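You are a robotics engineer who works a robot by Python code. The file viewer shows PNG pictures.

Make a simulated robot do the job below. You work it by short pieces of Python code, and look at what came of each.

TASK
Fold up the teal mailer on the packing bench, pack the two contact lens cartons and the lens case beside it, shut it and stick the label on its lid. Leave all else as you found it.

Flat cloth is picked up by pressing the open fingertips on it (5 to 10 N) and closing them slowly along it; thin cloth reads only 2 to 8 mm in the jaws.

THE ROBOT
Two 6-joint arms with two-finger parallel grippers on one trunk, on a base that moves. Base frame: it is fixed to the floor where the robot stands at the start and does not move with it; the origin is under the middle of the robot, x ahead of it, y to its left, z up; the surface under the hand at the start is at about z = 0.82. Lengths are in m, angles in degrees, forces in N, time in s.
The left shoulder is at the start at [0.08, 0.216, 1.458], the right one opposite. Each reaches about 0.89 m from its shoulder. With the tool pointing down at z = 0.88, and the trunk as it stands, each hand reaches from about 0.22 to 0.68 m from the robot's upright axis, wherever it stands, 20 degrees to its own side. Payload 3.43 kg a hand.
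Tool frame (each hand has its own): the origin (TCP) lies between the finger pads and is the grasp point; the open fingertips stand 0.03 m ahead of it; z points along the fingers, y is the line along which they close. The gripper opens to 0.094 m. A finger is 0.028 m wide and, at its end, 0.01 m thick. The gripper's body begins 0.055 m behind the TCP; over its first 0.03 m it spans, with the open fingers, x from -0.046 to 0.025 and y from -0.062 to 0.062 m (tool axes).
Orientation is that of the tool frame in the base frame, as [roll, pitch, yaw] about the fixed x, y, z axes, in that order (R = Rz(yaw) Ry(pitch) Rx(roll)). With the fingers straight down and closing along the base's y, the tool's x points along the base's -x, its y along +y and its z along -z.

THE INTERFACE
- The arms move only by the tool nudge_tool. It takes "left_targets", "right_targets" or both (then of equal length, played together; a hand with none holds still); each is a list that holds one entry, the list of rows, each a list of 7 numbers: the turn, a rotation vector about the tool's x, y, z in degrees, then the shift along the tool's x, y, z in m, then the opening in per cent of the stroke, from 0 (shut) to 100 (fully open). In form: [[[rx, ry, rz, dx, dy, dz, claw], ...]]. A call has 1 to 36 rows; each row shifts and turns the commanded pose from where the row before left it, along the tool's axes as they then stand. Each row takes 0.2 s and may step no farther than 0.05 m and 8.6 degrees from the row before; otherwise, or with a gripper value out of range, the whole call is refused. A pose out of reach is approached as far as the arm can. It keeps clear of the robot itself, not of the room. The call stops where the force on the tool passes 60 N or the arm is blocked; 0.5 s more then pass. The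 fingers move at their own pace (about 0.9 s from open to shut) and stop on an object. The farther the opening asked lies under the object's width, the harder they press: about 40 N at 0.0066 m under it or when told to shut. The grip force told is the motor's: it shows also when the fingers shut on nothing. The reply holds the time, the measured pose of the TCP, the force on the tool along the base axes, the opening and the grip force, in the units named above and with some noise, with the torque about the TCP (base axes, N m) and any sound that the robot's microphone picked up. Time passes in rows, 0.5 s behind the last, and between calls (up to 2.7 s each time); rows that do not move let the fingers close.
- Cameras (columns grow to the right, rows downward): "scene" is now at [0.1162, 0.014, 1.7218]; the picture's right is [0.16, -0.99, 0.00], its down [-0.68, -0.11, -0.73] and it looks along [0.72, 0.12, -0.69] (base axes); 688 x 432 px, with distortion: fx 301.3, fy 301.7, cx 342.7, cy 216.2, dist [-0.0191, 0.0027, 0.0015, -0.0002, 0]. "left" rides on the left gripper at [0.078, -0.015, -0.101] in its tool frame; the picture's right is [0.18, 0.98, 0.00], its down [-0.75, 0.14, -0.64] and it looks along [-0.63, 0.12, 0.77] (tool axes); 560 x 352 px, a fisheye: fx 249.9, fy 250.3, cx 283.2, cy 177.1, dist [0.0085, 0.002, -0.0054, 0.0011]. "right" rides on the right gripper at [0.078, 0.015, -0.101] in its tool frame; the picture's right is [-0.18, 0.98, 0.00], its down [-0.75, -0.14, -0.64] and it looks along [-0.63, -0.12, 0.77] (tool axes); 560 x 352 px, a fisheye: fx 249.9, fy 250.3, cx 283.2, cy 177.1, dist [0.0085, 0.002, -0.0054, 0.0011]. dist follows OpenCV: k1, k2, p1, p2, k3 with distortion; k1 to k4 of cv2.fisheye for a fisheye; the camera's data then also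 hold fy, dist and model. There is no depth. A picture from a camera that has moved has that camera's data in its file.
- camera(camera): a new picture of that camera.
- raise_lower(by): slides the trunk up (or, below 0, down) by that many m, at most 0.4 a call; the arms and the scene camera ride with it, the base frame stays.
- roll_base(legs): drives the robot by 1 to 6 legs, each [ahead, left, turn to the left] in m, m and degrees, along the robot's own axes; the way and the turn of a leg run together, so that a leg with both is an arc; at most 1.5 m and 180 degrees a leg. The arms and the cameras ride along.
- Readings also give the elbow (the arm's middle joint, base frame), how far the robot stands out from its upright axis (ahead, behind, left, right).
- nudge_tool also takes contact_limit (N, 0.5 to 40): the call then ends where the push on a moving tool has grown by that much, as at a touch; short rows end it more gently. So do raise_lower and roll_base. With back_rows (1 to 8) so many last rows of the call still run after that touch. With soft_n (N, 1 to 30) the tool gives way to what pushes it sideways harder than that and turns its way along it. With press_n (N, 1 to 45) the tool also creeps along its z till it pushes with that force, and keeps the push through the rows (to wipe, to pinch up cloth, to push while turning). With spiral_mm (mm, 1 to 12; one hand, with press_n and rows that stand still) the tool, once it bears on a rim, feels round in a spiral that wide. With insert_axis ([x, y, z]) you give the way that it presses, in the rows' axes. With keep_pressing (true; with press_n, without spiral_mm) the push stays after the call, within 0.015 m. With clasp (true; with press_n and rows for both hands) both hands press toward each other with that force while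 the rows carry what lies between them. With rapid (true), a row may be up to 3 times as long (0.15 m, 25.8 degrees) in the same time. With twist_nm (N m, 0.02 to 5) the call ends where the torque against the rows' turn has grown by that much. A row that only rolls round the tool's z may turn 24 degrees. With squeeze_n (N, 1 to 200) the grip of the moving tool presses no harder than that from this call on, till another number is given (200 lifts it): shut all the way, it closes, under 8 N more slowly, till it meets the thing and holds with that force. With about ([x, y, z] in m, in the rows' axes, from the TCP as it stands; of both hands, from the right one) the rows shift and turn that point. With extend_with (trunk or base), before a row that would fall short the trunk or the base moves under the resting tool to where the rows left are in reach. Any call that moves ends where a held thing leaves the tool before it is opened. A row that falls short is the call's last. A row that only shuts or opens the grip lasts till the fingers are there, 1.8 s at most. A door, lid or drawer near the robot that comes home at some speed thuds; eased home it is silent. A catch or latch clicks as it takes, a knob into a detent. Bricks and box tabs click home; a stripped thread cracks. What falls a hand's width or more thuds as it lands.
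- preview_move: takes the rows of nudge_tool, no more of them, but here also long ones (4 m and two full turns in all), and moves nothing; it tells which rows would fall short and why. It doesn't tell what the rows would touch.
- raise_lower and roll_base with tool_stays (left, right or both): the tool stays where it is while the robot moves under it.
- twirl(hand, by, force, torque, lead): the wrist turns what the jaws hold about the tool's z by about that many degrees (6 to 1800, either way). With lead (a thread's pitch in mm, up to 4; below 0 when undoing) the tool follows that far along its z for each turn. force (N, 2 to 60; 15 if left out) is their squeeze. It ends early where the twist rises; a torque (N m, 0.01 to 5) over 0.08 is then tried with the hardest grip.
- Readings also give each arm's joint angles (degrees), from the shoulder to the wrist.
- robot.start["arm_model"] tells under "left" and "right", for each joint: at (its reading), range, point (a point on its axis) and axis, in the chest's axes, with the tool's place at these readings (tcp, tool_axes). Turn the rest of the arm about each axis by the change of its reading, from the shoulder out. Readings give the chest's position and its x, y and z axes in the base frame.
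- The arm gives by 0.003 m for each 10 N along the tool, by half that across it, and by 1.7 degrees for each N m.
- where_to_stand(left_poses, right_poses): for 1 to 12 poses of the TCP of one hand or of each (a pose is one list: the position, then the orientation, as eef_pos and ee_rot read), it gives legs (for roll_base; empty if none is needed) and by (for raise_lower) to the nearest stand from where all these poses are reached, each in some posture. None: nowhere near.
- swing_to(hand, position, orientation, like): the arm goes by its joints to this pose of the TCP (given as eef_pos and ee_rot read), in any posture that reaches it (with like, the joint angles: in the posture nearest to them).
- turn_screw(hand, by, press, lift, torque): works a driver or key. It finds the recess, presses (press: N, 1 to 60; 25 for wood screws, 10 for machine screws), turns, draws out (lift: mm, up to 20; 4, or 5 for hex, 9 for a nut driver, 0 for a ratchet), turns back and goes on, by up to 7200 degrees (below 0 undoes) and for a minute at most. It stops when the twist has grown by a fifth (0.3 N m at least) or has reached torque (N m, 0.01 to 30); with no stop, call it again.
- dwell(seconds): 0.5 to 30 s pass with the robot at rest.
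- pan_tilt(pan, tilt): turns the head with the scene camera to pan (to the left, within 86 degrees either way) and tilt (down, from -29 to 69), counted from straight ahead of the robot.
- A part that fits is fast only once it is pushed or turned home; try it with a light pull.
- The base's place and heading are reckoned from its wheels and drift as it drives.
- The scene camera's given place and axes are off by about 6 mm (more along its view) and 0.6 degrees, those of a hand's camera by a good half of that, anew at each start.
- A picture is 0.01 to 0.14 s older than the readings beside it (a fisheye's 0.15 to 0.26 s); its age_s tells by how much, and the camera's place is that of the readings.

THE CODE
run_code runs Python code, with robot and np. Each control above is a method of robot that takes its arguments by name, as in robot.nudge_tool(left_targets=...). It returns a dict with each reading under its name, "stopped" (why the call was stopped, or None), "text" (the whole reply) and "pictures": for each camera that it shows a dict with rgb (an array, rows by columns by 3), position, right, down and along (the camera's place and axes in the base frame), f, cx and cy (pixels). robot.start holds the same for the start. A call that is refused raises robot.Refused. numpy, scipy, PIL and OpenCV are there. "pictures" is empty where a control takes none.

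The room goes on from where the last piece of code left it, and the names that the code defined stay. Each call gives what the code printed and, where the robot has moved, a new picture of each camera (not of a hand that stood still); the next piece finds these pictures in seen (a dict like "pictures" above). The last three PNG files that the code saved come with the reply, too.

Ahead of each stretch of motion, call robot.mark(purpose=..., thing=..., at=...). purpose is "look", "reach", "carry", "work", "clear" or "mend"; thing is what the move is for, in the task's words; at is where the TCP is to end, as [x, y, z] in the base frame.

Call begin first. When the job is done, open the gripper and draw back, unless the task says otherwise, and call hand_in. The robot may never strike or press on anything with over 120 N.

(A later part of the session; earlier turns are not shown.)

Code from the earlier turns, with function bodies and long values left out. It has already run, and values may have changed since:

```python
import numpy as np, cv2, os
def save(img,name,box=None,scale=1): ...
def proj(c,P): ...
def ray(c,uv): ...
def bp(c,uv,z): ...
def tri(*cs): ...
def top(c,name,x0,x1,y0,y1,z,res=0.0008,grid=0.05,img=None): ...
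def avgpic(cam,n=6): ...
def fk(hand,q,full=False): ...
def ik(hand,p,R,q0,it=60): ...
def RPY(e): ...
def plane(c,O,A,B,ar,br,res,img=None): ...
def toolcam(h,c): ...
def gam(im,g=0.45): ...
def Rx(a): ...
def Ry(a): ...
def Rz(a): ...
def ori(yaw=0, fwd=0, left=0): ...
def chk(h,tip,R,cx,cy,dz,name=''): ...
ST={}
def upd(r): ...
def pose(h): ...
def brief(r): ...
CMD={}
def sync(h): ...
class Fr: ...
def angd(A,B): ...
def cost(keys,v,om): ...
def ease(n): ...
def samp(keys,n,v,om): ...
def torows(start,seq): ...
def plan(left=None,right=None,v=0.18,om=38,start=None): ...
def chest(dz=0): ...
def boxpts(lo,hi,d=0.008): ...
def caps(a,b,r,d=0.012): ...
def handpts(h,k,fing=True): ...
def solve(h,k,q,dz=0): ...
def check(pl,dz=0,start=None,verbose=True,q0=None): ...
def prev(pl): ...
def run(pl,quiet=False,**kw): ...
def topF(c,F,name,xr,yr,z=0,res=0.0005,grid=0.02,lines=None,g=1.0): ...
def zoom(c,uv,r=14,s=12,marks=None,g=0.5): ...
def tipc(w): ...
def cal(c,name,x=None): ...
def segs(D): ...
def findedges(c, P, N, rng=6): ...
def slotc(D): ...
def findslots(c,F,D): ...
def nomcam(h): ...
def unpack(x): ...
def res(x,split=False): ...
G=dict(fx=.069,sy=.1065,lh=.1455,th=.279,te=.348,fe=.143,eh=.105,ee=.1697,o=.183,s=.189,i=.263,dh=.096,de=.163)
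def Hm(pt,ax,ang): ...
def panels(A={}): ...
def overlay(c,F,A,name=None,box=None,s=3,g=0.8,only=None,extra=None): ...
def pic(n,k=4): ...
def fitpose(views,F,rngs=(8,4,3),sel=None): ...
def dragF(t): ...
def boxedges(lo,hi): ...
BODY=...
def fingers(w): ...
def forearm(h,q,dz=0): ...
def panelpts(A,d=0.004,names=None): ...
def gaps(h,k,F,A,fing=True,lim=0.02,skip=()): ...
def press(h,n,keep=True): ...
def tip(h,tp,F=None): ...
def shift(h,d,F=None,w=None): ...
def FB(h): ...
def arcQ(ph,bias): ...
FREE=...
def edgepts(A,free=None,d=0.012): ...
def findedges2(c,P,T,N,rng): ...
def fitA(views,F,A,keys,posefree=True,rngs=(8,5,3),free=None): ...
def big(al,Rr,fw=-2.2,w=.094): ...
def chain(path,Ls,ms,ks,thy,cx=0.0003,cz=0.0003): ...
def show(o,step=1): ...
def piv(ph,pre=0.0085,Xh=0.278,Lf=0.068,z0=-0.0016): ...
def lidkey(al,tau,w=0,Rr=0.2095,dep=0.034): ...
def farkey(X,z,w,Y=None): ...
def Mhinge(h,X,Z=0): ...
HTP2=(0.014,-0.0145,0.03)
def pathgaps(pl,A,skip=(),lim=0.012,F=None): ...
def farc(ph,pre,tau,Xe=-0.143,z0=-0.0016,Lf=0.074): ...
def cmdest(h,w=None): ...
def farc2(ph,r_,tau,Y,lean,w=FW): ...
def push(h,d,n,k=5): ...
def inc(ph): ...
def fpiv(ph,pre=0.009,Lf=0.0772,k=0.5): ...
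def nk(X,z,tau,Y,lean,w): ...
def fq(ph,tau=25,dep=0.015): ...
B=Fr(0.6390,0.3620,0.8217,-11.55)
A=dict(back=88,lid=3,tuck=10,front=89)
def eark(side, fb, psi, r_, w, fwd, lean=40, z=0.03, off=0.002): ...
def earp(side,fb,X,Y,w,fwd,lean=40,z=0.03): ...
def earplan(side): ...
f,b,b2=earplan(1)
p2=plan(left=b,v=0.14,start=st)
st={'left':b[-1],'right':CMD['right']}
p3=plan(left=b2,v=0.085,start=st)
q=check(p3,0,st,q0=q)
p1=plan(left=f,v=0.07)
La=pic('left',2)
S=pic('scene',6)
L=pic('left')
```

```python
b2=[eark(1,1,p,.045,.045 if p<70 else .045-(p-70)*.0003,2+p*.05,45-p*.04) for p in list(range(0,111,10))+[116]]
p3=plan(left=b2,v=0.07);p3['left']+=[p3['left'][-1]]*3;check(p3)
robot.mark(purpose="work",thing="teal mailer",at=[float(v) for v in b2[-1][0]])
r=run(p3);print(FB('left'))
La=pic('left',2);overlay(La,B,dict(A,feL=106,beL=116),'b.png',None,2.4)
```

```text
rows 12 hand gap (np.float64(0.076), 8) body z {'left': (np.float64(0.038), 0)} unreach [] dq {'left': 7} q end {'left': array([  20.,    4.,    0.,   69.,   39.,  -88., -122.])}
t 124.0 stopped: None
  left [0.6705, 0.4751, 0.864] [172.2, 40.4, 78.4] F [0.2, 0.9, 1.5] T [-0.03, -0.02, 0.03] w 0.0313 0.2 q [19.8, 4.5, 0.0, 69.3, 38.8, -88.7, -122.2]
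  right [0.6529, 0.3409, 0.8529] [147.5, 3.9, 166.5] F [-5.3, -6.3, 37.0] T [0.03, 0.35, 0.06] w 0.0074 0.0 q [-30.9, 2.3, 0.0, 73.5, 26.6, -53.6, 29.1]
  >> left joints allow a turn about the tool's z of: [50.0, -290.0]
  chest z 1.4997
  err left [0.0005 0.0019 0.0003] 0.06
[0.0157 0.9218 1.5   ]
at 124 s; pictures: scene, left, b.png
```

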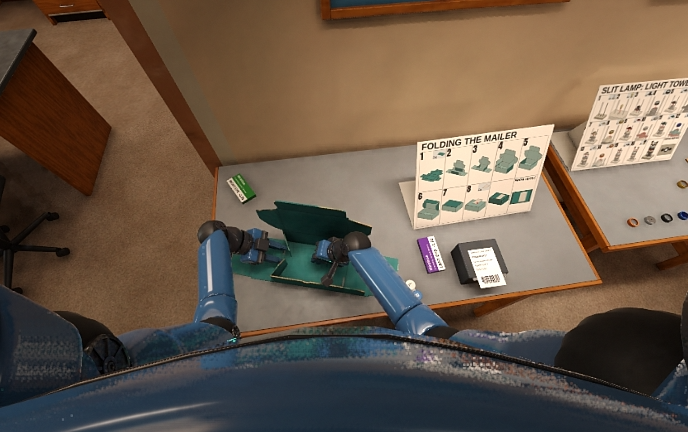

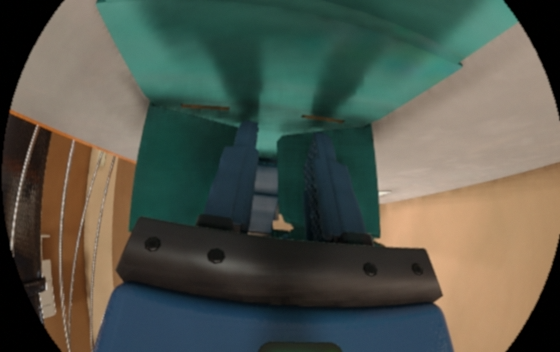

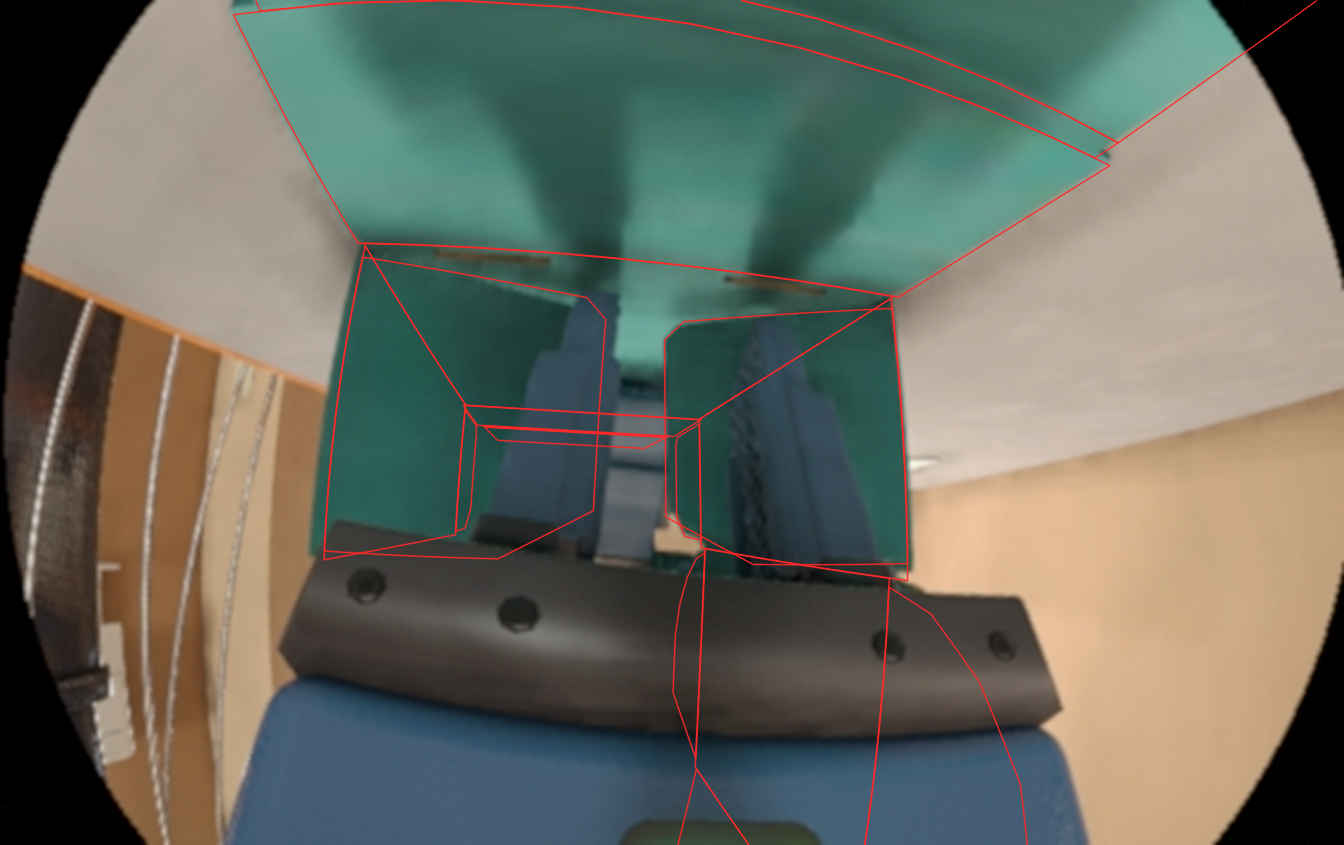

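```python
def sk(side,Y,z,lean,w,fwd=0,X=0.0,inner=False):
    # point: pad corner of the outer (or inner) finger; lean>0: body outward
    return B.key([X,side*Y,z],ori(0,fwd,-lean*side),w,(0,(-1 if inner else 1)*side*w/2,.03))
cmdest('right')
A=dict(A,feL=82,beL=78)
kl=[earp(1,1,.022,.15,.035,6,38,.036),B.key([0,.205,.045],ori(-50,0,-20),.065),sk(1,.270,.02,5,.094),sk(1,.2695,.003,3.2,.094)]
HOLD2=ori(0,7,18);kh2=B.key([-0.006,-0.062,0.006],HOLD2,0.0095,HTP2)
kr=[shift('right',[0,0,0.022]),B.key([-0.006,-0.06,0.016],HOLD2,0.0095,HTP2),kh2]
pl=plan(left=kl,right=kr);q=check(pl);pathgaps(pl,A,skip=('floor',));prev(pl)
robot.mark(purpose="reach",thing="teal mailer",at=[float(v) for v in kl[-1][0]])
r=run(pl);OUT=(0,.047,.03);print(tip('left',OUT),tip('right',HTP2))
r=press('right',32);print(tip('left',OUT),tip('right',HTP2))
```

```text
rows 16 hand gap (np.float64(0.094), 0) body z {'left': (np.float64(0.051), 0), 'right': (np.float64(0.043), 0)} unreach [] dq {'left': 8, 'right': 2} q end {'left': array([ 17.,   4.,   0.,  78.,   3., -84., -26.]), 'right': array([-34.,  -1.,   0.,  83.,   9., -65.,  42.])}
  gaps left {'beL': (0.001, 0), 'feL': (0.001, 0), 'oL': (0.009, 15), 'sL': (0.011, 15), 'iL': (0.007, 15)}
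  gaps right {}
every row is in reach
t 128.3 stopped: None
  left [0.6834, 0.5827, 0.8579] [-176.7, -0.1, 168.5] F [0.1, -0.9, -0.4] T [0.0, -0.02, 0.01] w 0.0939 0.1 q [16.7, 3.6, 0.0, 78.9, 2.9, -84.0, -26.2]
  right [0.6293, 0.3048, 0.8579] [162.4, 6.1, 166.6] F [0.3, 0.1, 0.1] T [0.02, -0.05, -0.01] w 0.0091 0.1 q [-34.5, -1.8, 0.0, 83.3, 8.9, -64.8, 42.0]
  >> left joints allow a turn about the tool's z of: [140.0, -190.0]
  >> right joints allow a turn about the tool's z of: [130.0, -210.0]
  chest z 1.4985
  err left [-0.0005  0.001   0.0006] 0.15
  err right [-0.0023  0.0004 -0.0042] 0.81
[-0.0008  0.2703  0.0035] [-0.0086 -0.0624  0.0019]
t 129.7 stopped: None
  left [0.6818, 0.5809, 0.8582] [-176.8, 0.1, 168.4] F [-0.7, -0.2, -0.9] T [-0.02, 0.03, 0.0] w 0.0939 0.1 q [16.7, 3.7, 0.0, 78.6, 2.9, -83.9, -26.2]
  right [0.629, 0.304, 0.8548] [162.4, 6.1, 166.7] F [-4.9, -4.4, 31.6] T [-0.09, 0.48, 0.08] w 0.0088 0.0 q [-34.3, -1.1, 0.0, 81.7, 9.1, -64.2, 41.6]
  >> right joints allow a turn about the tool's z of: [130.0, -210.0]
  chest z 1.4995
[-0.0018  0.2683  0.0039] [-0.0087 -0.0633 -0.0012]
at 130 s; pictures: scene, right, left
```

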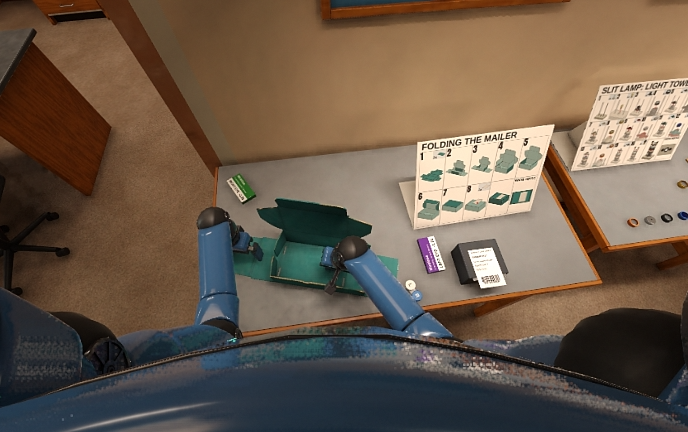

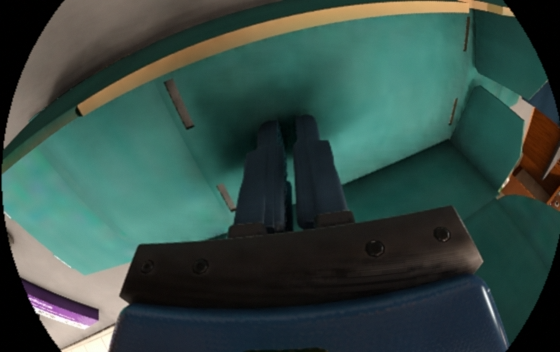

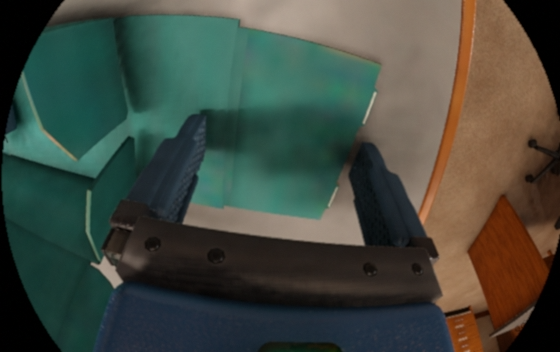

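```python
S=pic('scene',6);Rr=pic('right');L=pic('left')
fr={k:FREE[k] for k in('iL','iR','dL','dR','beR','feR','tuck')}
B2,A2=fitA([S,L,Rr],B,A,['back','lid'],free=fr)
fitA([L],B,A,[],free={'iL':FREE['iL']})
overlay(S,B2,A2,'c.png',(200,180,440,345),5.5);overlay(L,B2,A2,'a.png',None,2.4);overlay(Rr,B2,A2,'b.png',None,2.4)
```

```text
n [39, 21, 20] rms 0.59 Fr(0.6401,0.3626,0.8217,-11.67) {'back': 85.2, 'lid': 3.1}
n [21] rms 0.26 Fr(0.6399,0.3627,0.8217,-11.77) {}
at 130 s; pictures: c.png, a.png, b.png
```

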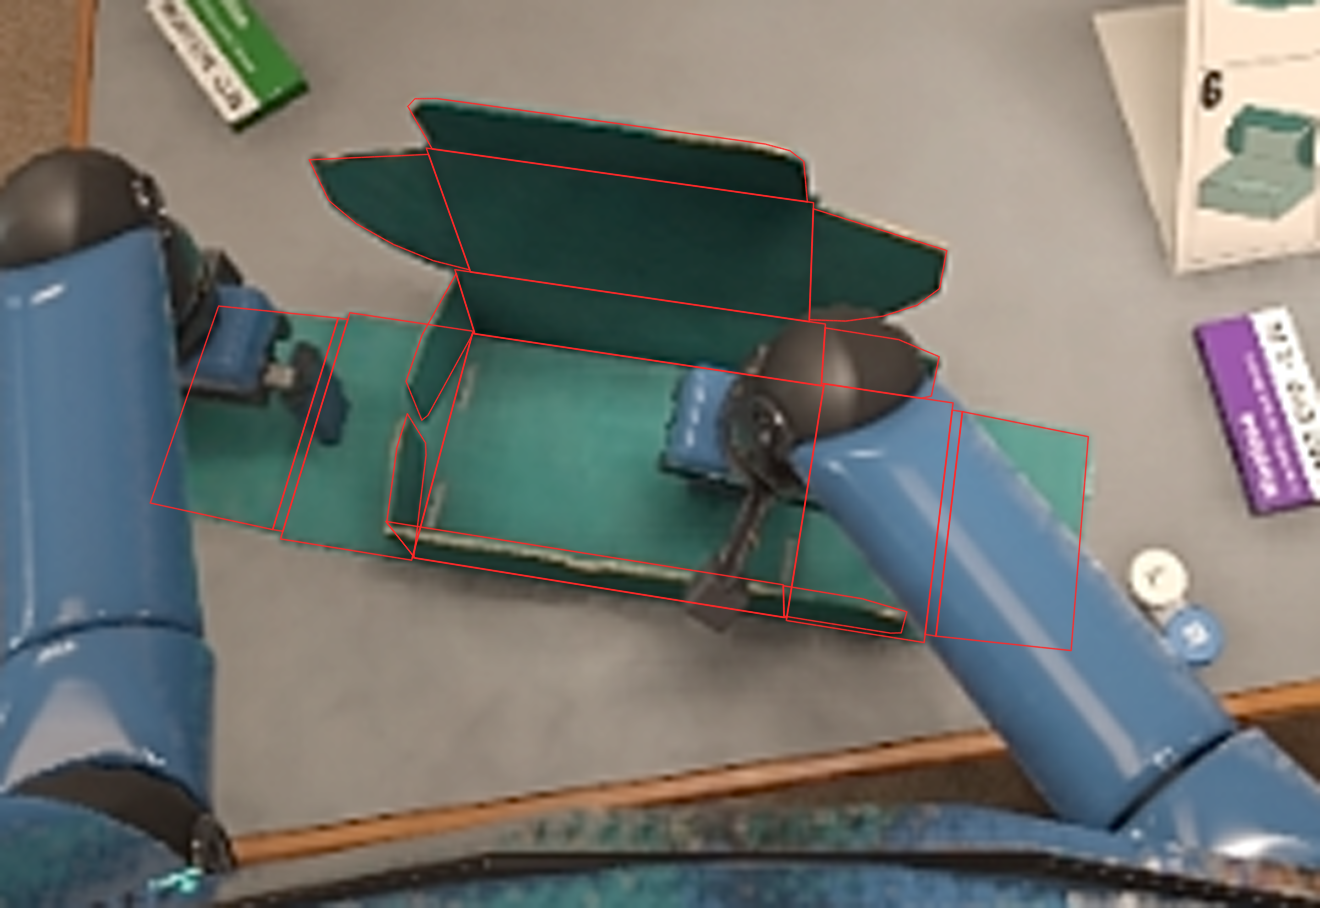

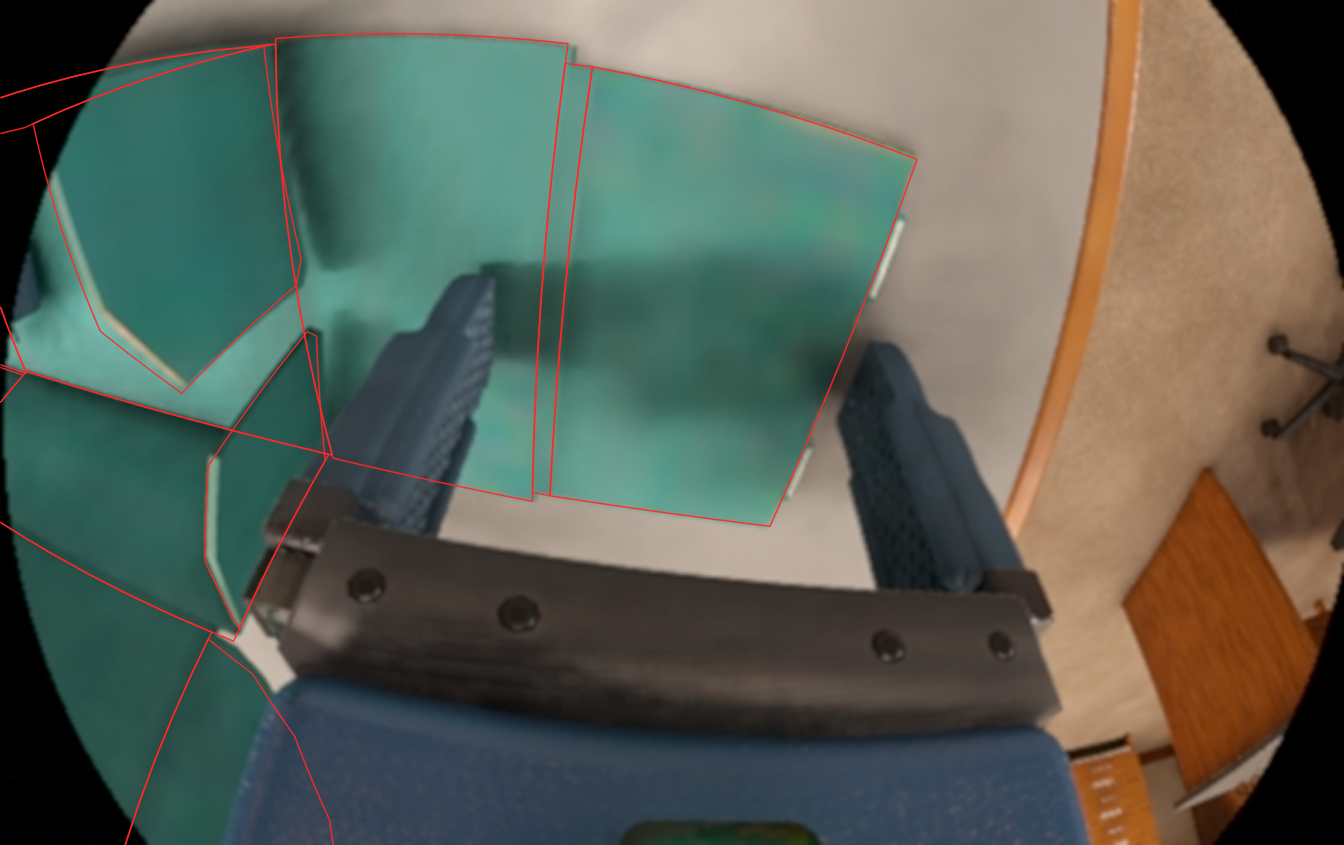

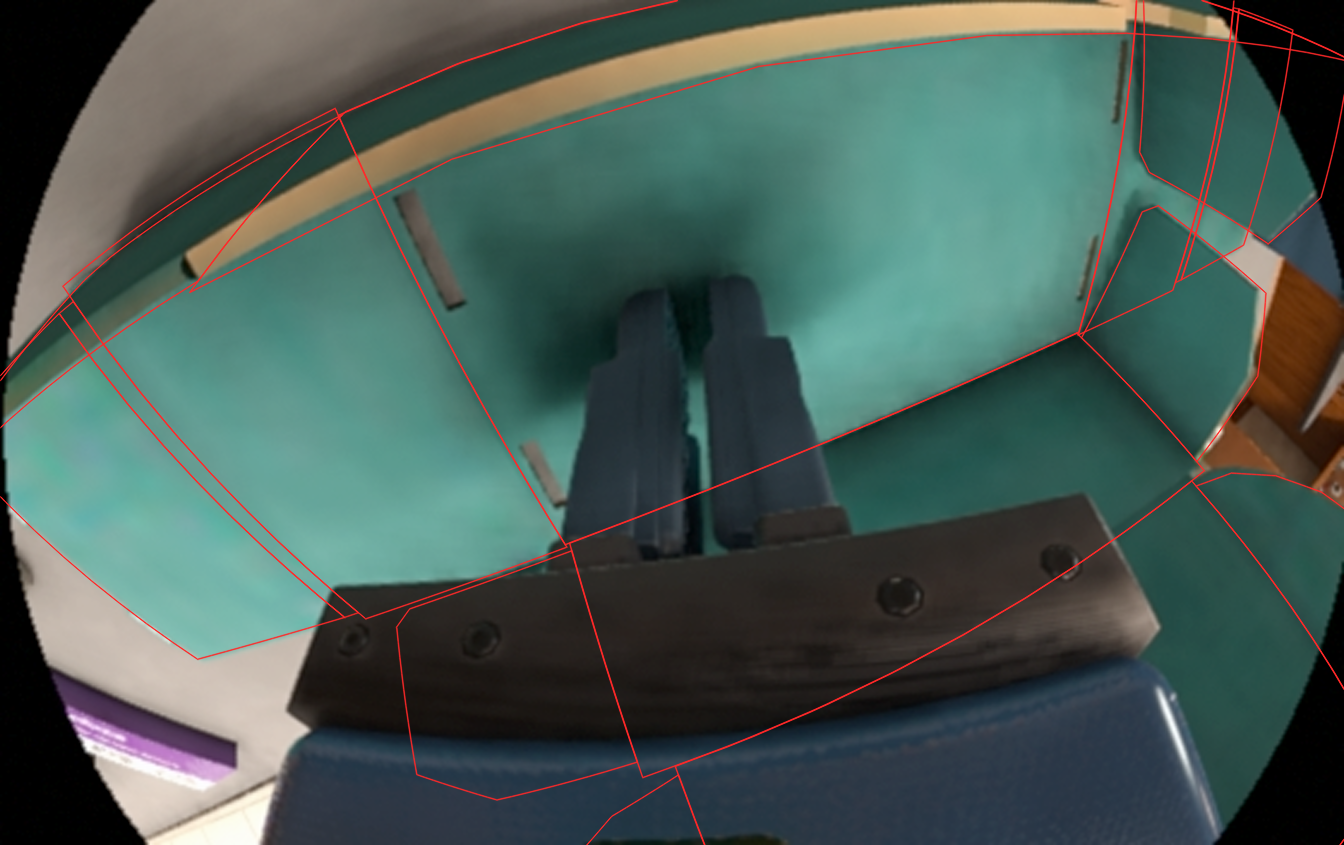

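```python
B=Fr(0.6400,0.3626,0.8217,-11.7);A=dict(A,back=85,front=87,feL=80,beL=78);G['o']=.1845;G['s']=.191
sync('left')
seq=[sk(1,Y,z,3.2,.094) for Y,z in((.268,.001),(.267,-.002),(.2645,-.003),(.261,-.003),(.2575,-.003),(.256,-.0028),(.256,-.0028),(.256,-.0028))]
robot.mark(purpose="work",thing="teal mailer",at=[float(v) for v in seq[-1][0]])
r=run({'left':seq});print(tip('left',OUT),tip('left',(0,-.047,.03)),FB('left'),FB('right'))
```

```text
t 131.4 stopped: None
  left [0.6846, 0.5762, 0.8521] [-178.1, -0.3, 168.7] F [2.2, 14.7, 0.6] T [0.5, -0.07, 0.0] w 0.0942 2.1 q [14.7, 3.8, 0.0, 77.6, 1.5, -82.5, -24.0]
  right [0.629, 0.3044, 0.8549] [162.7, 6.1, 166.7] F [-4.2, -7.6, 31.7] T [-0.2, 0.5, 0.08] w 0.009 0.1 q [-34.2, -1.2, 0.0, 81.9, 8.9, -64.5, 41.6]
  >> left joints allow a turn about the tool's z of: [140.0, -190.0]
  chest z 1.4989
  err left [0.0019 0.0072 0.0006] 1.39
[-0.0001  0.2642 -0.0011] [0.0005 0.1702 0.002 ] [-0.8267 14.8407  0.6   ] [-2.5716 -8.2938 31.7   ]
at 131 s; pictures: scene, left
```

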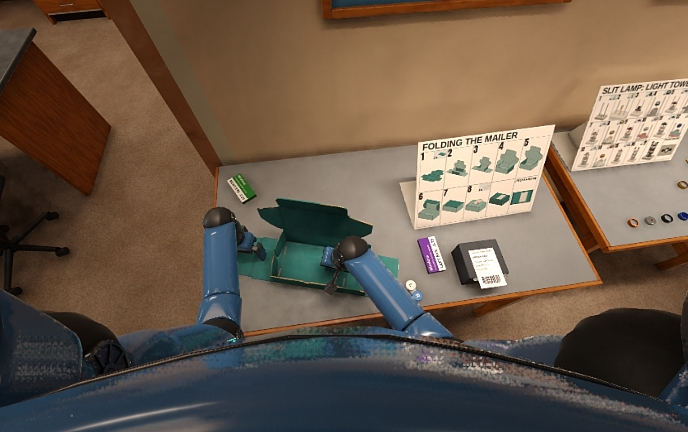

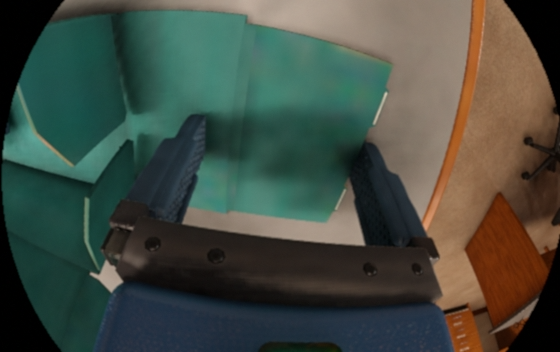

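```python
cs=pic('scene');cl=pic('left');cr=pic('right')
overlay(cs,B,A,'s.png',box=(150,60,600,400),s=2.5)
overlay(cl,B,A,'l.png',s=2)
overlay(cr,B,A,'r.png',s=2)
print(ST['left_wrist_force'],FB('left'),FB('right'))
print(CMD['left'],B.inv(CMD['left'][0]))
print(tip('left',(0,.047,.03)),tip('left',(0,-.047,.03)))
print({h:BODY[h].shape for h in BODY})
```

```text
[2.2, 14.7, 0.6] [-0.8267 14.8407  0.6   ] [-2.5716 -8.2938 31.7   ]
[array([0.6827, 0.569 , 0.8515]), array([[-0.9792,  0.2025, -0.0113],
       [ 0.2028,  0.9777, -0.0547],
       [ 0.    , -0.0558, -0.9984]]), 0.094] [0.     0.2107 0.0298]
[-0.0001  0.2642 -0.0011] [0.0005 0.1702 0.002 ]
{'left': (1788, 3), 'right': (1788, 3)}
at 131 s; pictures: s.png, l.png, r.png
```

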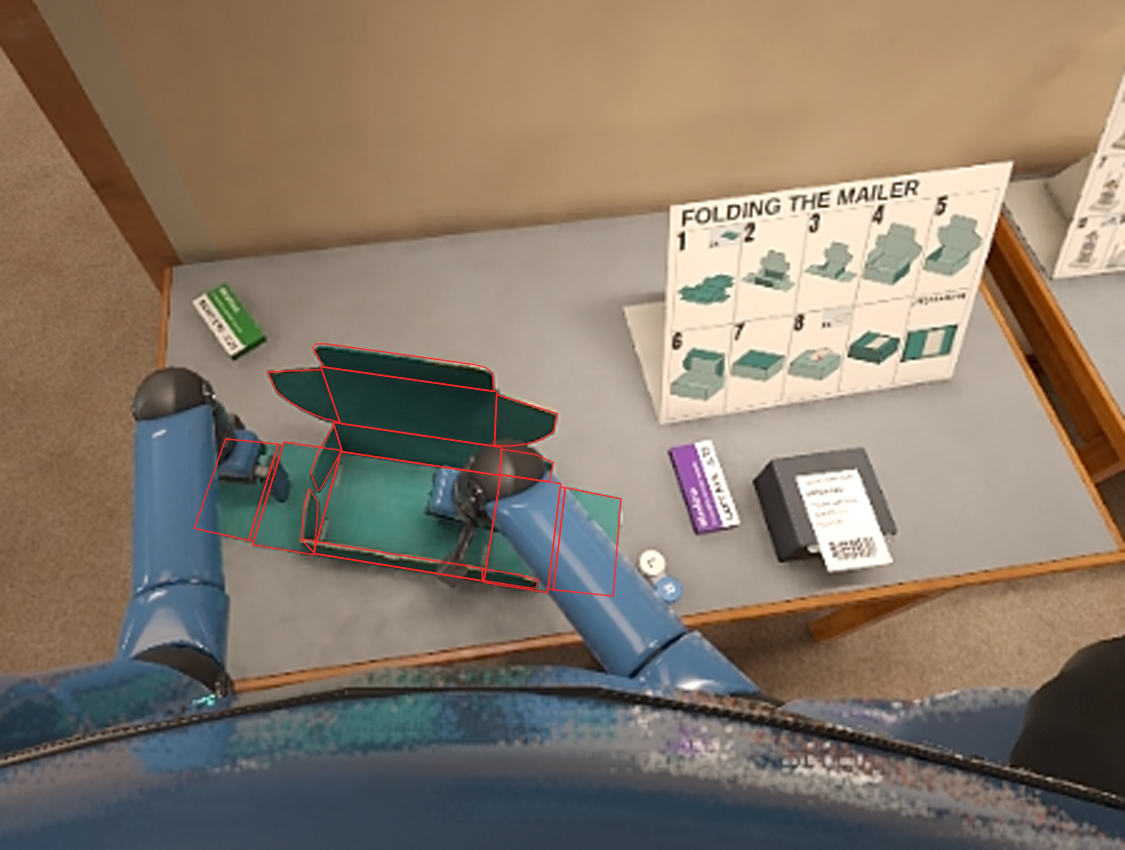

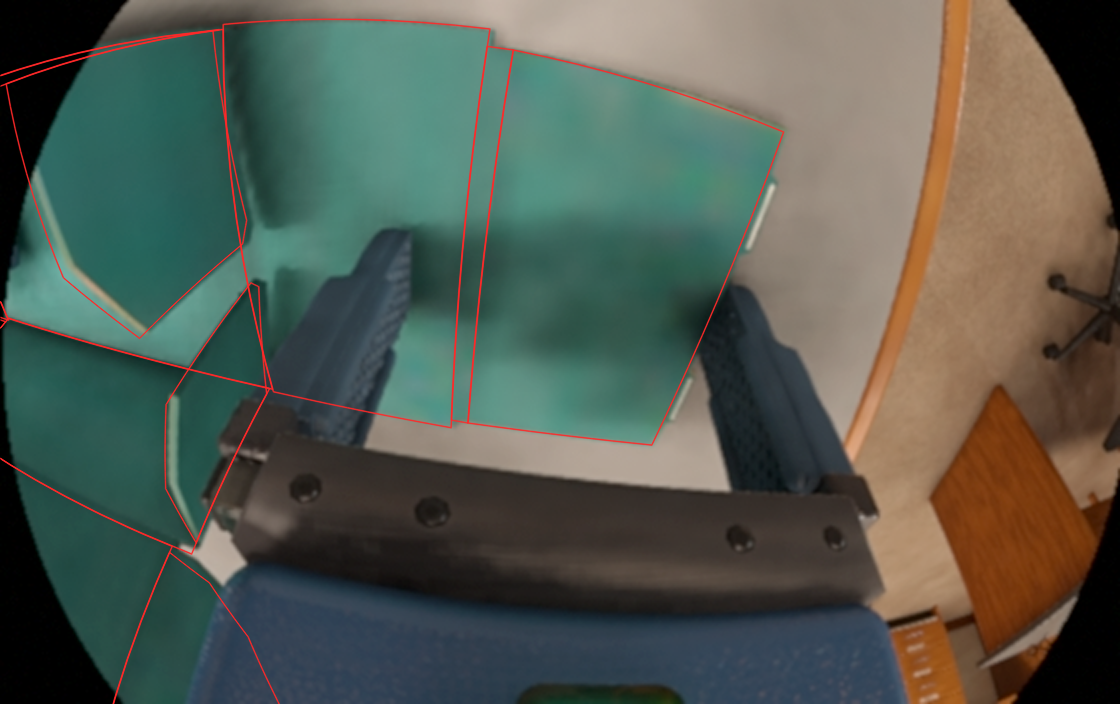

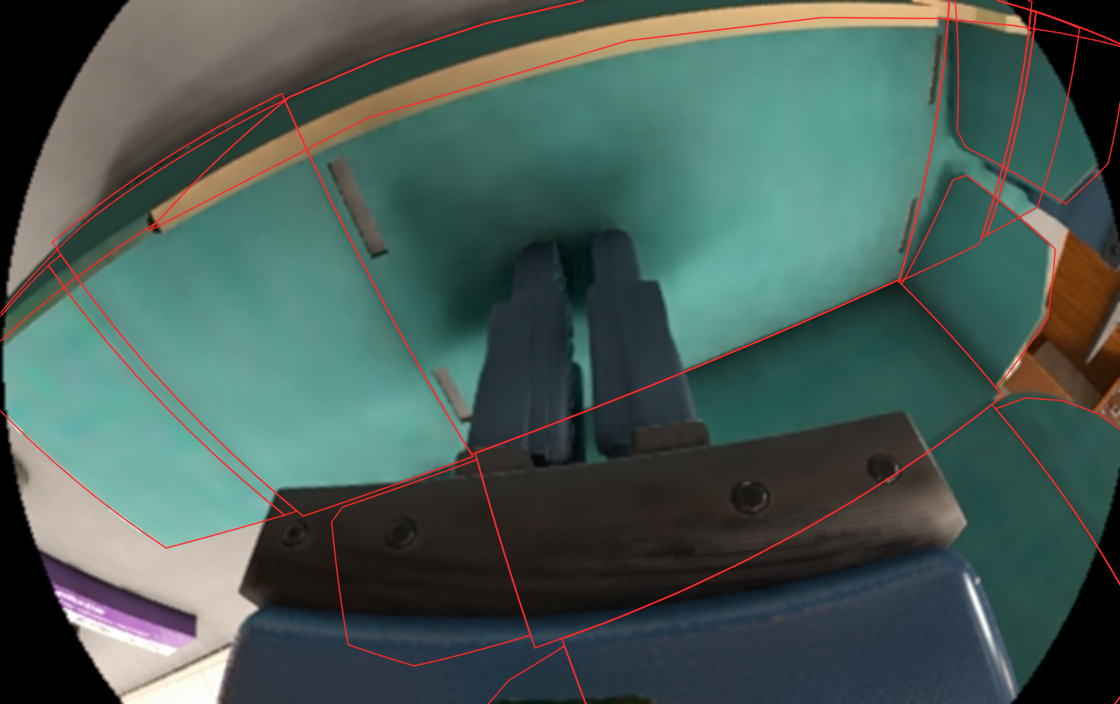

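```python
def sidelift(side,phis,edge=0.264,pre=0.008,tmax=30,pmax=58,X=0.0):
    ks=[];L=edge-0.188
    for p in phis:
        a=np.radians(p);z=L*np.sin(a)
        t0=lambda z:np.degrees(np.arcsin((z-0.0015)/0.104))-2.2
        tau=t0(z) if p<=25 else np.interp(p,[25,pmax],[t0(L*np.sin(np.radians(25))),tmax])
        t=np.radians(tau);r=L-pre
        ks.append(sk(side,0.188+r*np.cos(a)+0.0026*np.sin(t),r*np.sin(a)-0.0026*np.cos(t)+0.0008*min(1,p/10),-tau,.094,X=X))
    return ks
cmdR=[CMD['right'][0].copy(),CMD['right'][1].copy(),CMD['right'][2]]
ph=[3,6,10,15,20,25,30,35,40,45,50,54,58]
ks=sidelift(1,ph)
for p,k in zip(ph,ks):
    o=B.inv(k[0]+k[1]@np.array([0,.047,.03]));i=B.inv(k[0]+k[1]@np.array([0,-.057,.03]))
    print(p,o,i,gaps('left',k,B,{**A,'sL':p/2,'iL':p/2},lim=0.012,skip=('iL',)))
pl=plan(left=ks,v=0.05,om=20);check(pl);prev(pl)
```

```text
3 [0.     0.2559 0.0012] [0.     0.1519 0.0027] {'oL': 0.003}
6 [0.     0.2557 0.005 ] [0.     0.1517 0.0025] {'oL': 0.003}
10 [0.     0.2552 0.01  ] [0.     0.1514 0.0023] {'oL': 0.002}
15 [-0.      0.254   0.0158] [-0.      0.151   0.0016] {'oL': 0.002}
20 [-0.      0.2524  0.0215] [0.     0.1505 0.0009] {'oL': 0.001}
25 [-0.      0.2503  0.027 ] [-0.      0.1498  0.0002] {'beL': 0.009, 'oL': 0.001}
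30 [0.     0.2477 0.0323] [0.     0.1483 0.0016] {'beL': 0.005, 'feL': 0.008, 'oL': 0.002}
35 [0.     0.2446 0.0374] [0.     0.1465 0.0027] {'beL': 0.002, 'feL': 0.004, 'oL': 0.003}
40 [0.     0.2411 0.0421] [0.     0.1445 0.0035] {'beL': 0.001, 'feL': 0.002, 'oL': 0.004}
45 [-0.      0.2371  0.0465] [-0.      0.1422  0.0041] {'beL': 0.001, 'feL': 0.002, 'oL': 0.004}
50 [0.     0.2329 0.0506] [-0.      0.1397  0.0044] {'beL': 0.001, 'feL': 0.002, 'oL': 0.004}
54 [0.     0.2292 0.0535] [-0.      0.1375  0.0044] {'beL': 0.001, 'feL': 0.002, 'oL': 0.005}
58 [-0.      0.2253  0.0562] [-0.      0.1353  0.0042] {'beL': 0.001, 'feL': 0.001, 'oL': 0.004}
rows 10 hand gap (np.float64(0.089), 9) body z {'left': (np.float64(0.083), 9)} unreach [] dq {'left': 4} q end {'left': array([-10.,  -2.,   0.,  84., -30., -84.,   5.])}
every row is in reach
at 131 s; pictures: scene
```

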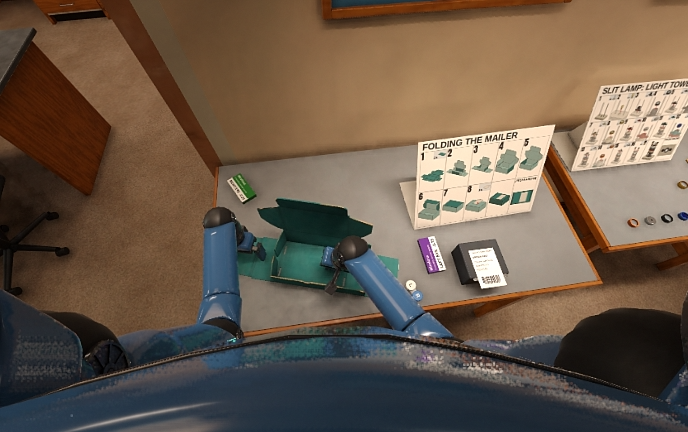

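```python
robot.mark(purpose='work',thing='mailer left side panel',at=[float(x) for x in ks[-1][0]])
pl=plan(left=ks,v=0.04,om=16)
r=run(pl);print(FB('left'),FB('right'),tip('left',(0,.047,.03)))
```

```text
t 134.2 stopped: None
  left [0.6757, 0.5313, 0.886] [148.4, -0.1, 168.6] F [1.6, 10.4, 12.3] T [0.67, -0.11, 0.03] w 0.0942 2.0 q [-10.4, -1.5, 0.0, 84.1, -31.5, -84.6, 4.9]
  right [0.629, 0.304, 0.8549] [162.5, 6.2, 166.6] F [-4.4, -5.1, 30.6] T [-0.12, 0.45, 0.07] w 0.0086 0.0 q [-34.2, -1.1, 0.0, 81.7, 9.0, -64.2, 41.6]
  >> left joints allow a turn about the tool's z of: [170.0, -160.0]
  chest z 1.4989
  err left [0.0013 0.0026 0.0056] 1.63
[-0.5422 10.5084 12.3   ] [-3.2744 -5.8863 30.6   ] [0.0005 0.2282 0.0634]
at 134 s; pictures: scene, left
```

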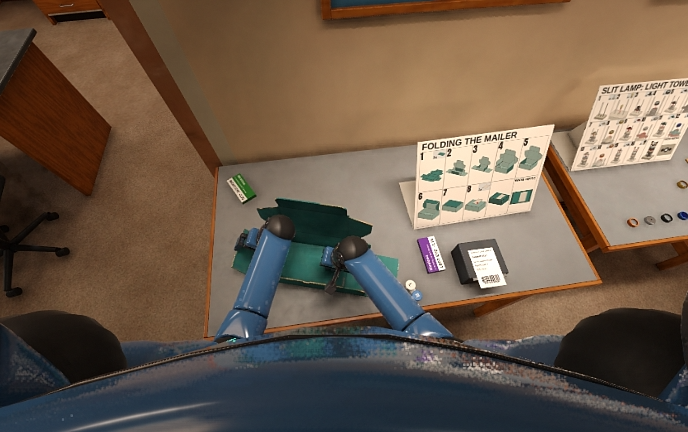

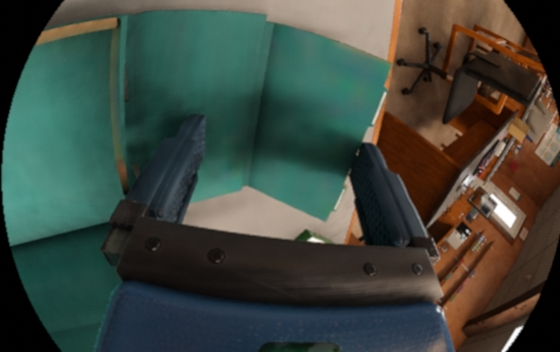

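```python
def pk(side,Y,z,lean,w,fwd=0,X=0.0):
    # point: middle of the inner finger's tip
    return B.key([X,side*Y,z],ori(0,fwd,-lean*side),w,(0,-side*(w/2+0.005),.03))
def siderel(side):
    return [sk(side,.241,.070,-24,.094),sk(side,.270,.068,-3,.075,3),sk(side,.290,.045,17,.03,7),pk(side,.279,.018,28,.002,10),pk(side,.272,.011,30,.002,10)]
k2=siderel(1)
pl=plan(left=k2,v=0.12,om=36);q=check(pl);prev(pl)
for a in(15,30): pathgaps(pl,{**A,'sL':a/2,'iL':a/2},lim=0.012)
print(B.inv(handpts('left',k2[-1]))[:,2].min())
```

```text
rows 10 hand gap (np.float64(0.113), 0) body z {'left': (np.float64(0.053), 9)} unreach [] dq {'left': 13} q end {'left': array([ 38.,  18.,   0.,  53.,  27., -88., -50.])}
every row is in reach
  gaps left {'beL': (0.001, 0), 'feL': (0.002, 0), 'iL': (0.009, 9)}
  gaps left {'beL': (0.001, 0), 'feL': (0.002, 0), 'iL': (0.008, 7)}
0.00039462773547394026
at 134 s; pictures: scene
```

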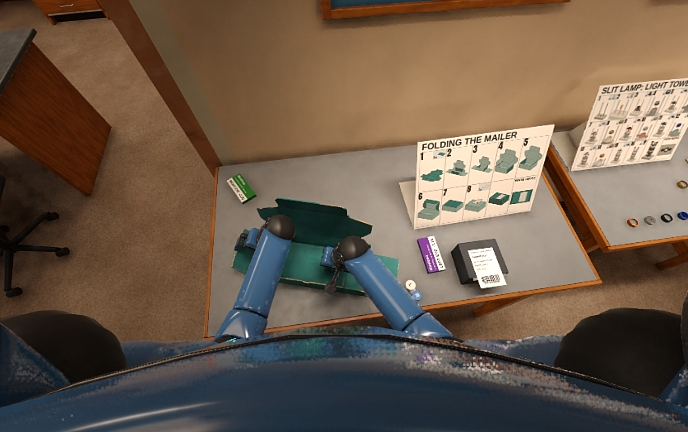

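```python
robot.mark(purpose='reach',thing='mailer left side panel',at=[float(x) for x in k2[-1][0]])
pl=plan(left=k2,v=0.11,om=32)
r=run(pl);print(FB('left'),FB('right'))
```

```text
t 137.5 stopped: None
  left [0.6963, 0.6501, 0.8547] [-149.6, 8.6, 173.3] F [-0.2, -0.4, -0.4] T [-0.01, -0.01, 0.03] w 0.0028 0.0 q [38.1, 18.6, 0.0, 52.0, 27.3, -87.2, -50.1]
  right [0.6291, 0.304, 0.8548] [162.4, 5.9, 166.6] F [-4.5, -5.2, 32.5] T [-0.11, 0.47, 0.1] w 0.0086 0.0 q [-34.3, -1.1, 0.0, 81.7, 9.1, -64.3, 41.6]
  >> left joints allow a turn about the tool's z of: [120.0, -220.0]
  chest z 1.4995
  err left [ 0.0022  0.0005 -0.0006] 0.07
[-0.1147 -0.4322 -0.4   ] [-3.352  -6.0045 32.5   ]
at 137 s; pictures: scene, left
```

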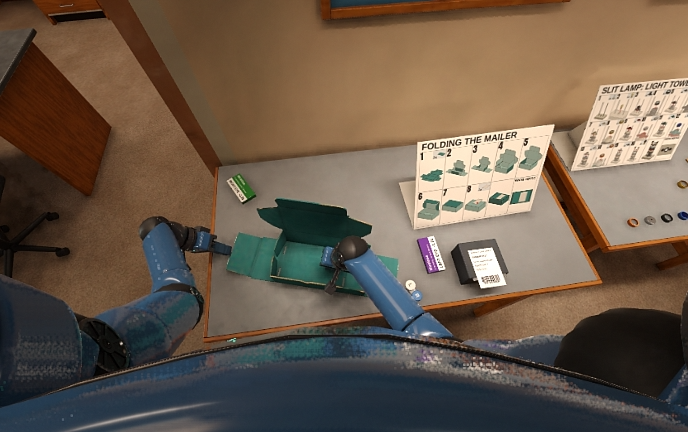

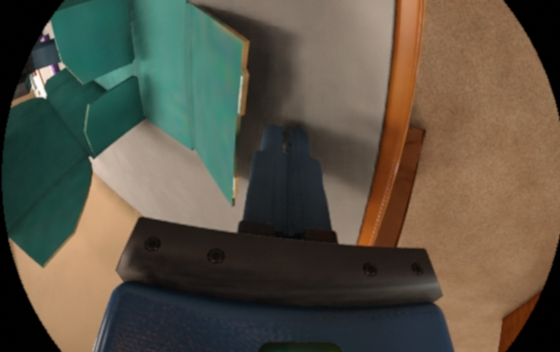

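```python
cs=pic('scene');cl=pic('left');cr=pic('right')
A.update(sL=10,iL=10,oL=0)
overlay(cs,B,A,'s.png',box=(180,160,420,320),s=4)
overlay(cl,B,A,'l.png',s=2)
overlay(cr,B,A,'r.png',s=2)
print(FREE)
```

```text
{'tuck': [1, 2, 3, 4, 5, 6, 7], 'dL': [0, 1, 2, 3, 4, 5], 'dR': [0, 1, 2, 3, 4, 5], 'beL': [2, 3, 4], 'beR': [2, 3, 4], 'feL': [2, 3, 4], 'feR': [2, 3, 4], 'front': [0], 'iL': [1, 2, 3], 'iR': [1, 2, 3]}
at 137 s; pictures: s.png, l.png, r.png
```

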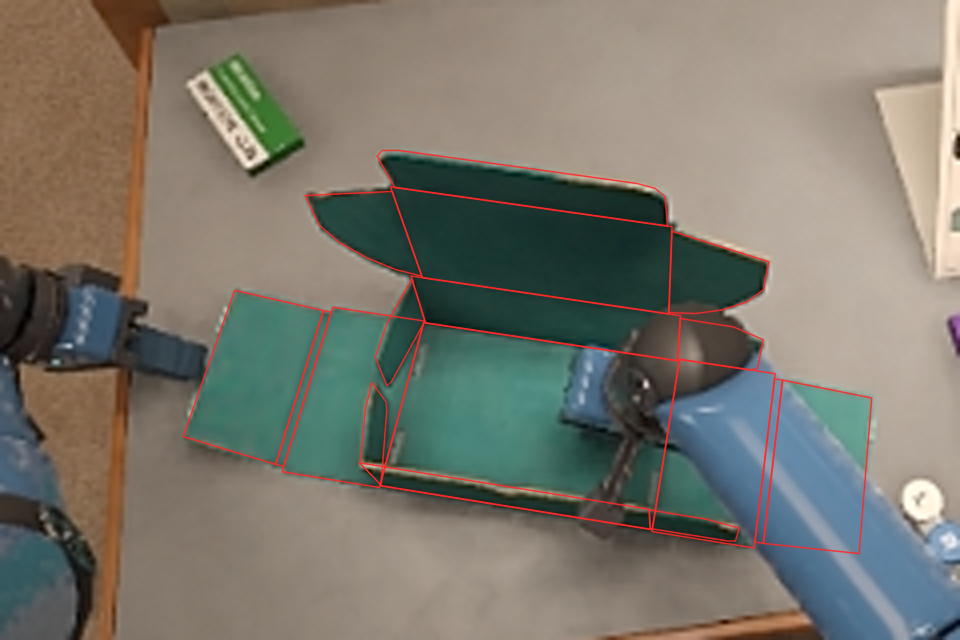

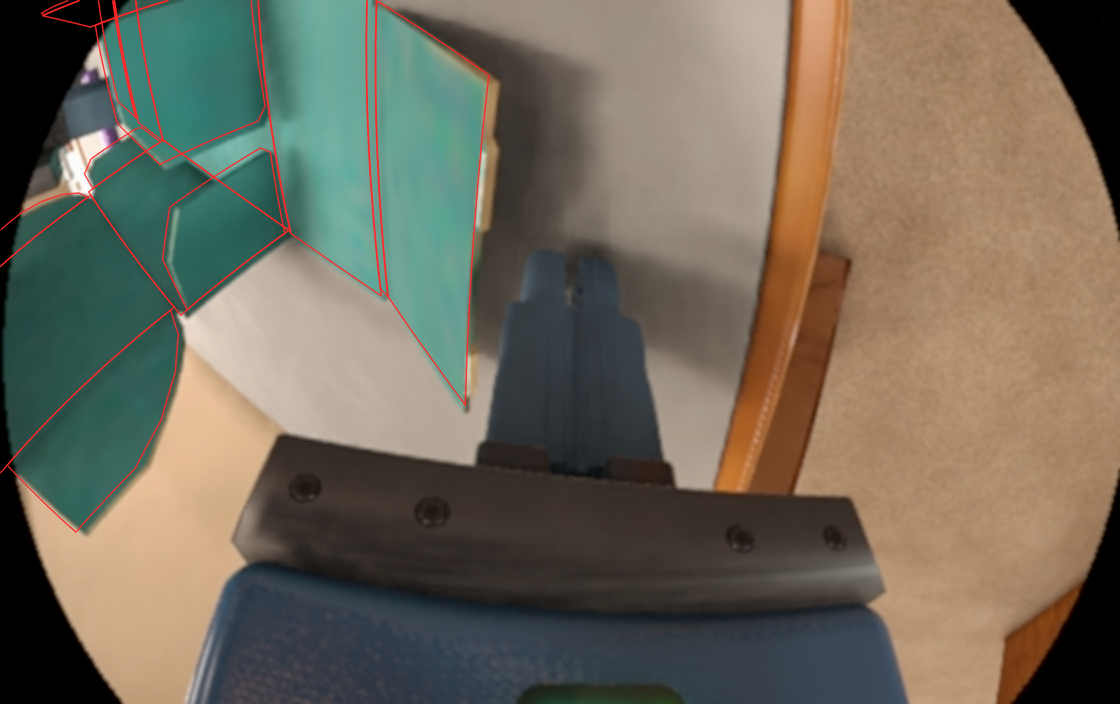

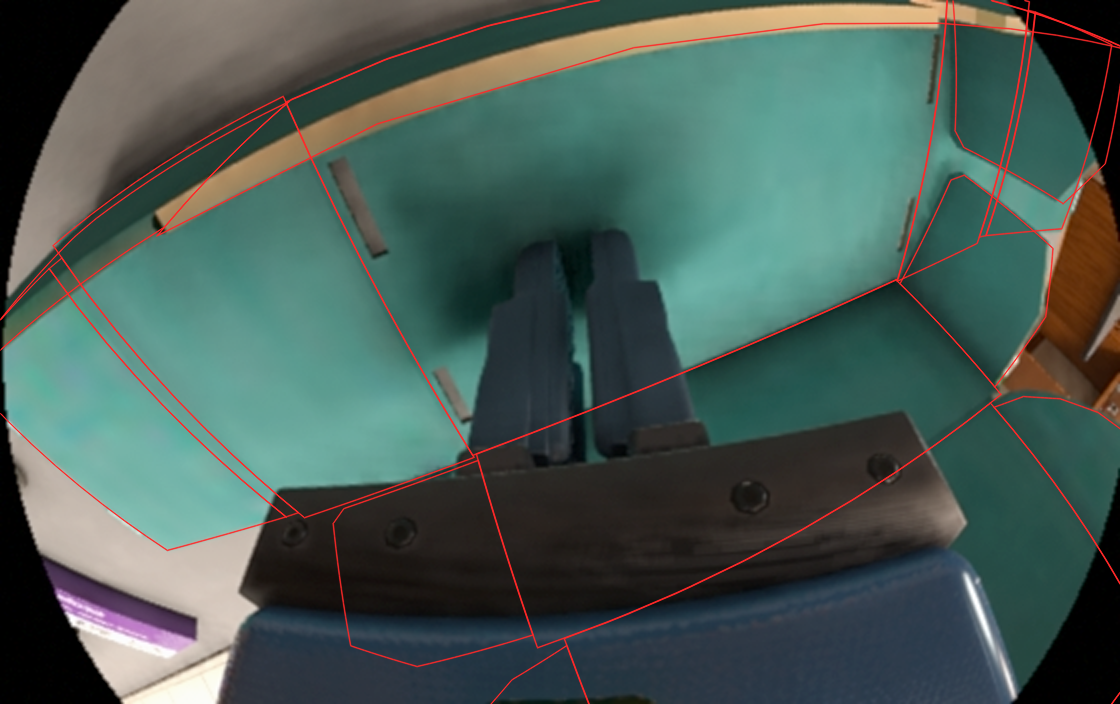

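```python
def sidept(o,psi,rho,off):
    u=lambda a:np.array([np.cos(np.radians(a)),np.sin(np.radians(a))])
    return np.array([.1065,0])+.078*u(o)+.0065*u(o+psi/2)+rho*u(o+psi)+off*u(o+psi-90)
S2=[(8,38,.056,30,.004),(20,40,.055,30,.014),(35,44,.053,30,.03),(50,48,.051,27,.048),(65,52,.049,23,.062),(80,56,.047,19,.07),(88,65,.046,15,.07),(88,80,.045,12,.07),(88,95,.045,10,.07)]
def sidecarry(side,fwd=10,X=-0.003):
    ks=[pk(side,.256,.012,30,.002,fwd,X*.3),pk(side,.244,.024,30,.002,fwd,X*.6)]
    for o,psi,rho,lean,w in S2:
        p=sidept(o,psi,rho,.0075);ks.append(pk(side,p[0],p[1],lean,w,fwd,X))
    return ks
k3=sidecarry(1)
for s,k in zip(S2,k3[2:]):
    print(s,sidept(*s[:3],.0075),B.inv(k[0]+k[1]@np.array([0,s[4]/2,.03])),gaps('left',k,B,{**A,'oL':s[0],'sL':s[1]/2,'iL':s[1]/2},lim=0.02))
pl=plan(left=k3,v=0.085,om=25);q=check(pl);prev(pl)
```

```text
(8, 38, 0.056, 30, 0.004) [0.2338 0.0489] [-0.003   0.2416  0.0444] {'iL': 0.001}
(20, 40, 0.055, 30, 0.014) [0.2188 0.0747] [-0.003   0.2352  0.0652] {'iL': 0.003}
(35, 44, 0.053, 30, 0.03) [0.1914 0.1008] [-0.003   0.2217  0.0833] {'iL': 0.002}
(50, 48, 0.051, 27, 0.048) [0.1588 0.1175] [-0.003   0.206   0.0935] {'iL': 0.003}
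(65, 52, 0.049, 23, 0.062) [0.1238 0.1243] [-0.003   0.1855  0.0981] {'iL': 0.003}
(80, 56, 0.047, 19, 0.07) [0.0894 0.121 ] [-0.003   0.1604  0.0966] {'iL': 0.003}
(88, 65, 0.046, 15, 0.07) [0.0683 0.1111] [-0.003   0.1408  0.0917] {'iL': 0.004}
(88, 80, 0.045, 12, 0.07) [0.0628 0.0998] [-0.003   0.1361  0.0842] {'iL': 0.005}
(88, 95, 0.045, 10, 0.07) [0.0593 0.0876] [-0.003   0.1331  0.0746] {'feL': 0.019, 'iL': 0.004}
rows 16 hand gap (np.float64(0.08), 15) body z {'left': (np.float64(0.054), 0)} unreach [] dq {'left': 6} q end {'left': array([  4.,  -9.,   0., 104.,  12., -88., -12.])}
every row is in reach
at 137 s; pictures: scene
```

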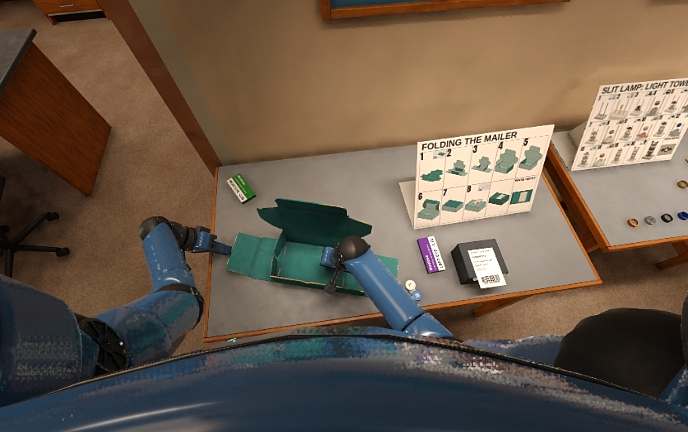

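```python
robot.mark(purpose='work',thing='mailer left side panel',at=[float(x) for x in k3[-1][0]])
pl=plan(left=k3,v=0.075,om=25)
r=run(pl);print(FB('left'),FB('right'))
```

```text
t 141.9 stopped: None
  left [0.6556, 0.4663, 0.9299] [-169.8, 9.9, 170.0] F [1.2, -0.6, 2.0] T [-0.07, 0.02, 0.03] w 0.0701 0.5 q [3.9, -8.6, 0.0, 103.8, 12.1, -87.7, -12.1]
  right [0.6292, 0.304, 0.8548] [162.4, 6.0, 166.6] F [-3.9, -4.3, 33.7] T [-0.13, 0.48, 0.08] w 0.0085 0.1 q [-34.3, -1.1, 0.0, 81.7, 9.1, -64.2, 41.6]
  >> left joints allow a turn about the tool's z of: [160.0, -180.0]
  chest z 1.4995
  err left [ 0.0026  0.0004 -0.0016] 0.1
[ 1.2967 -0.3442  2.    ] [-2.947  -5.0015 33.7   ]
at 142 s; pictures: scene, left
```

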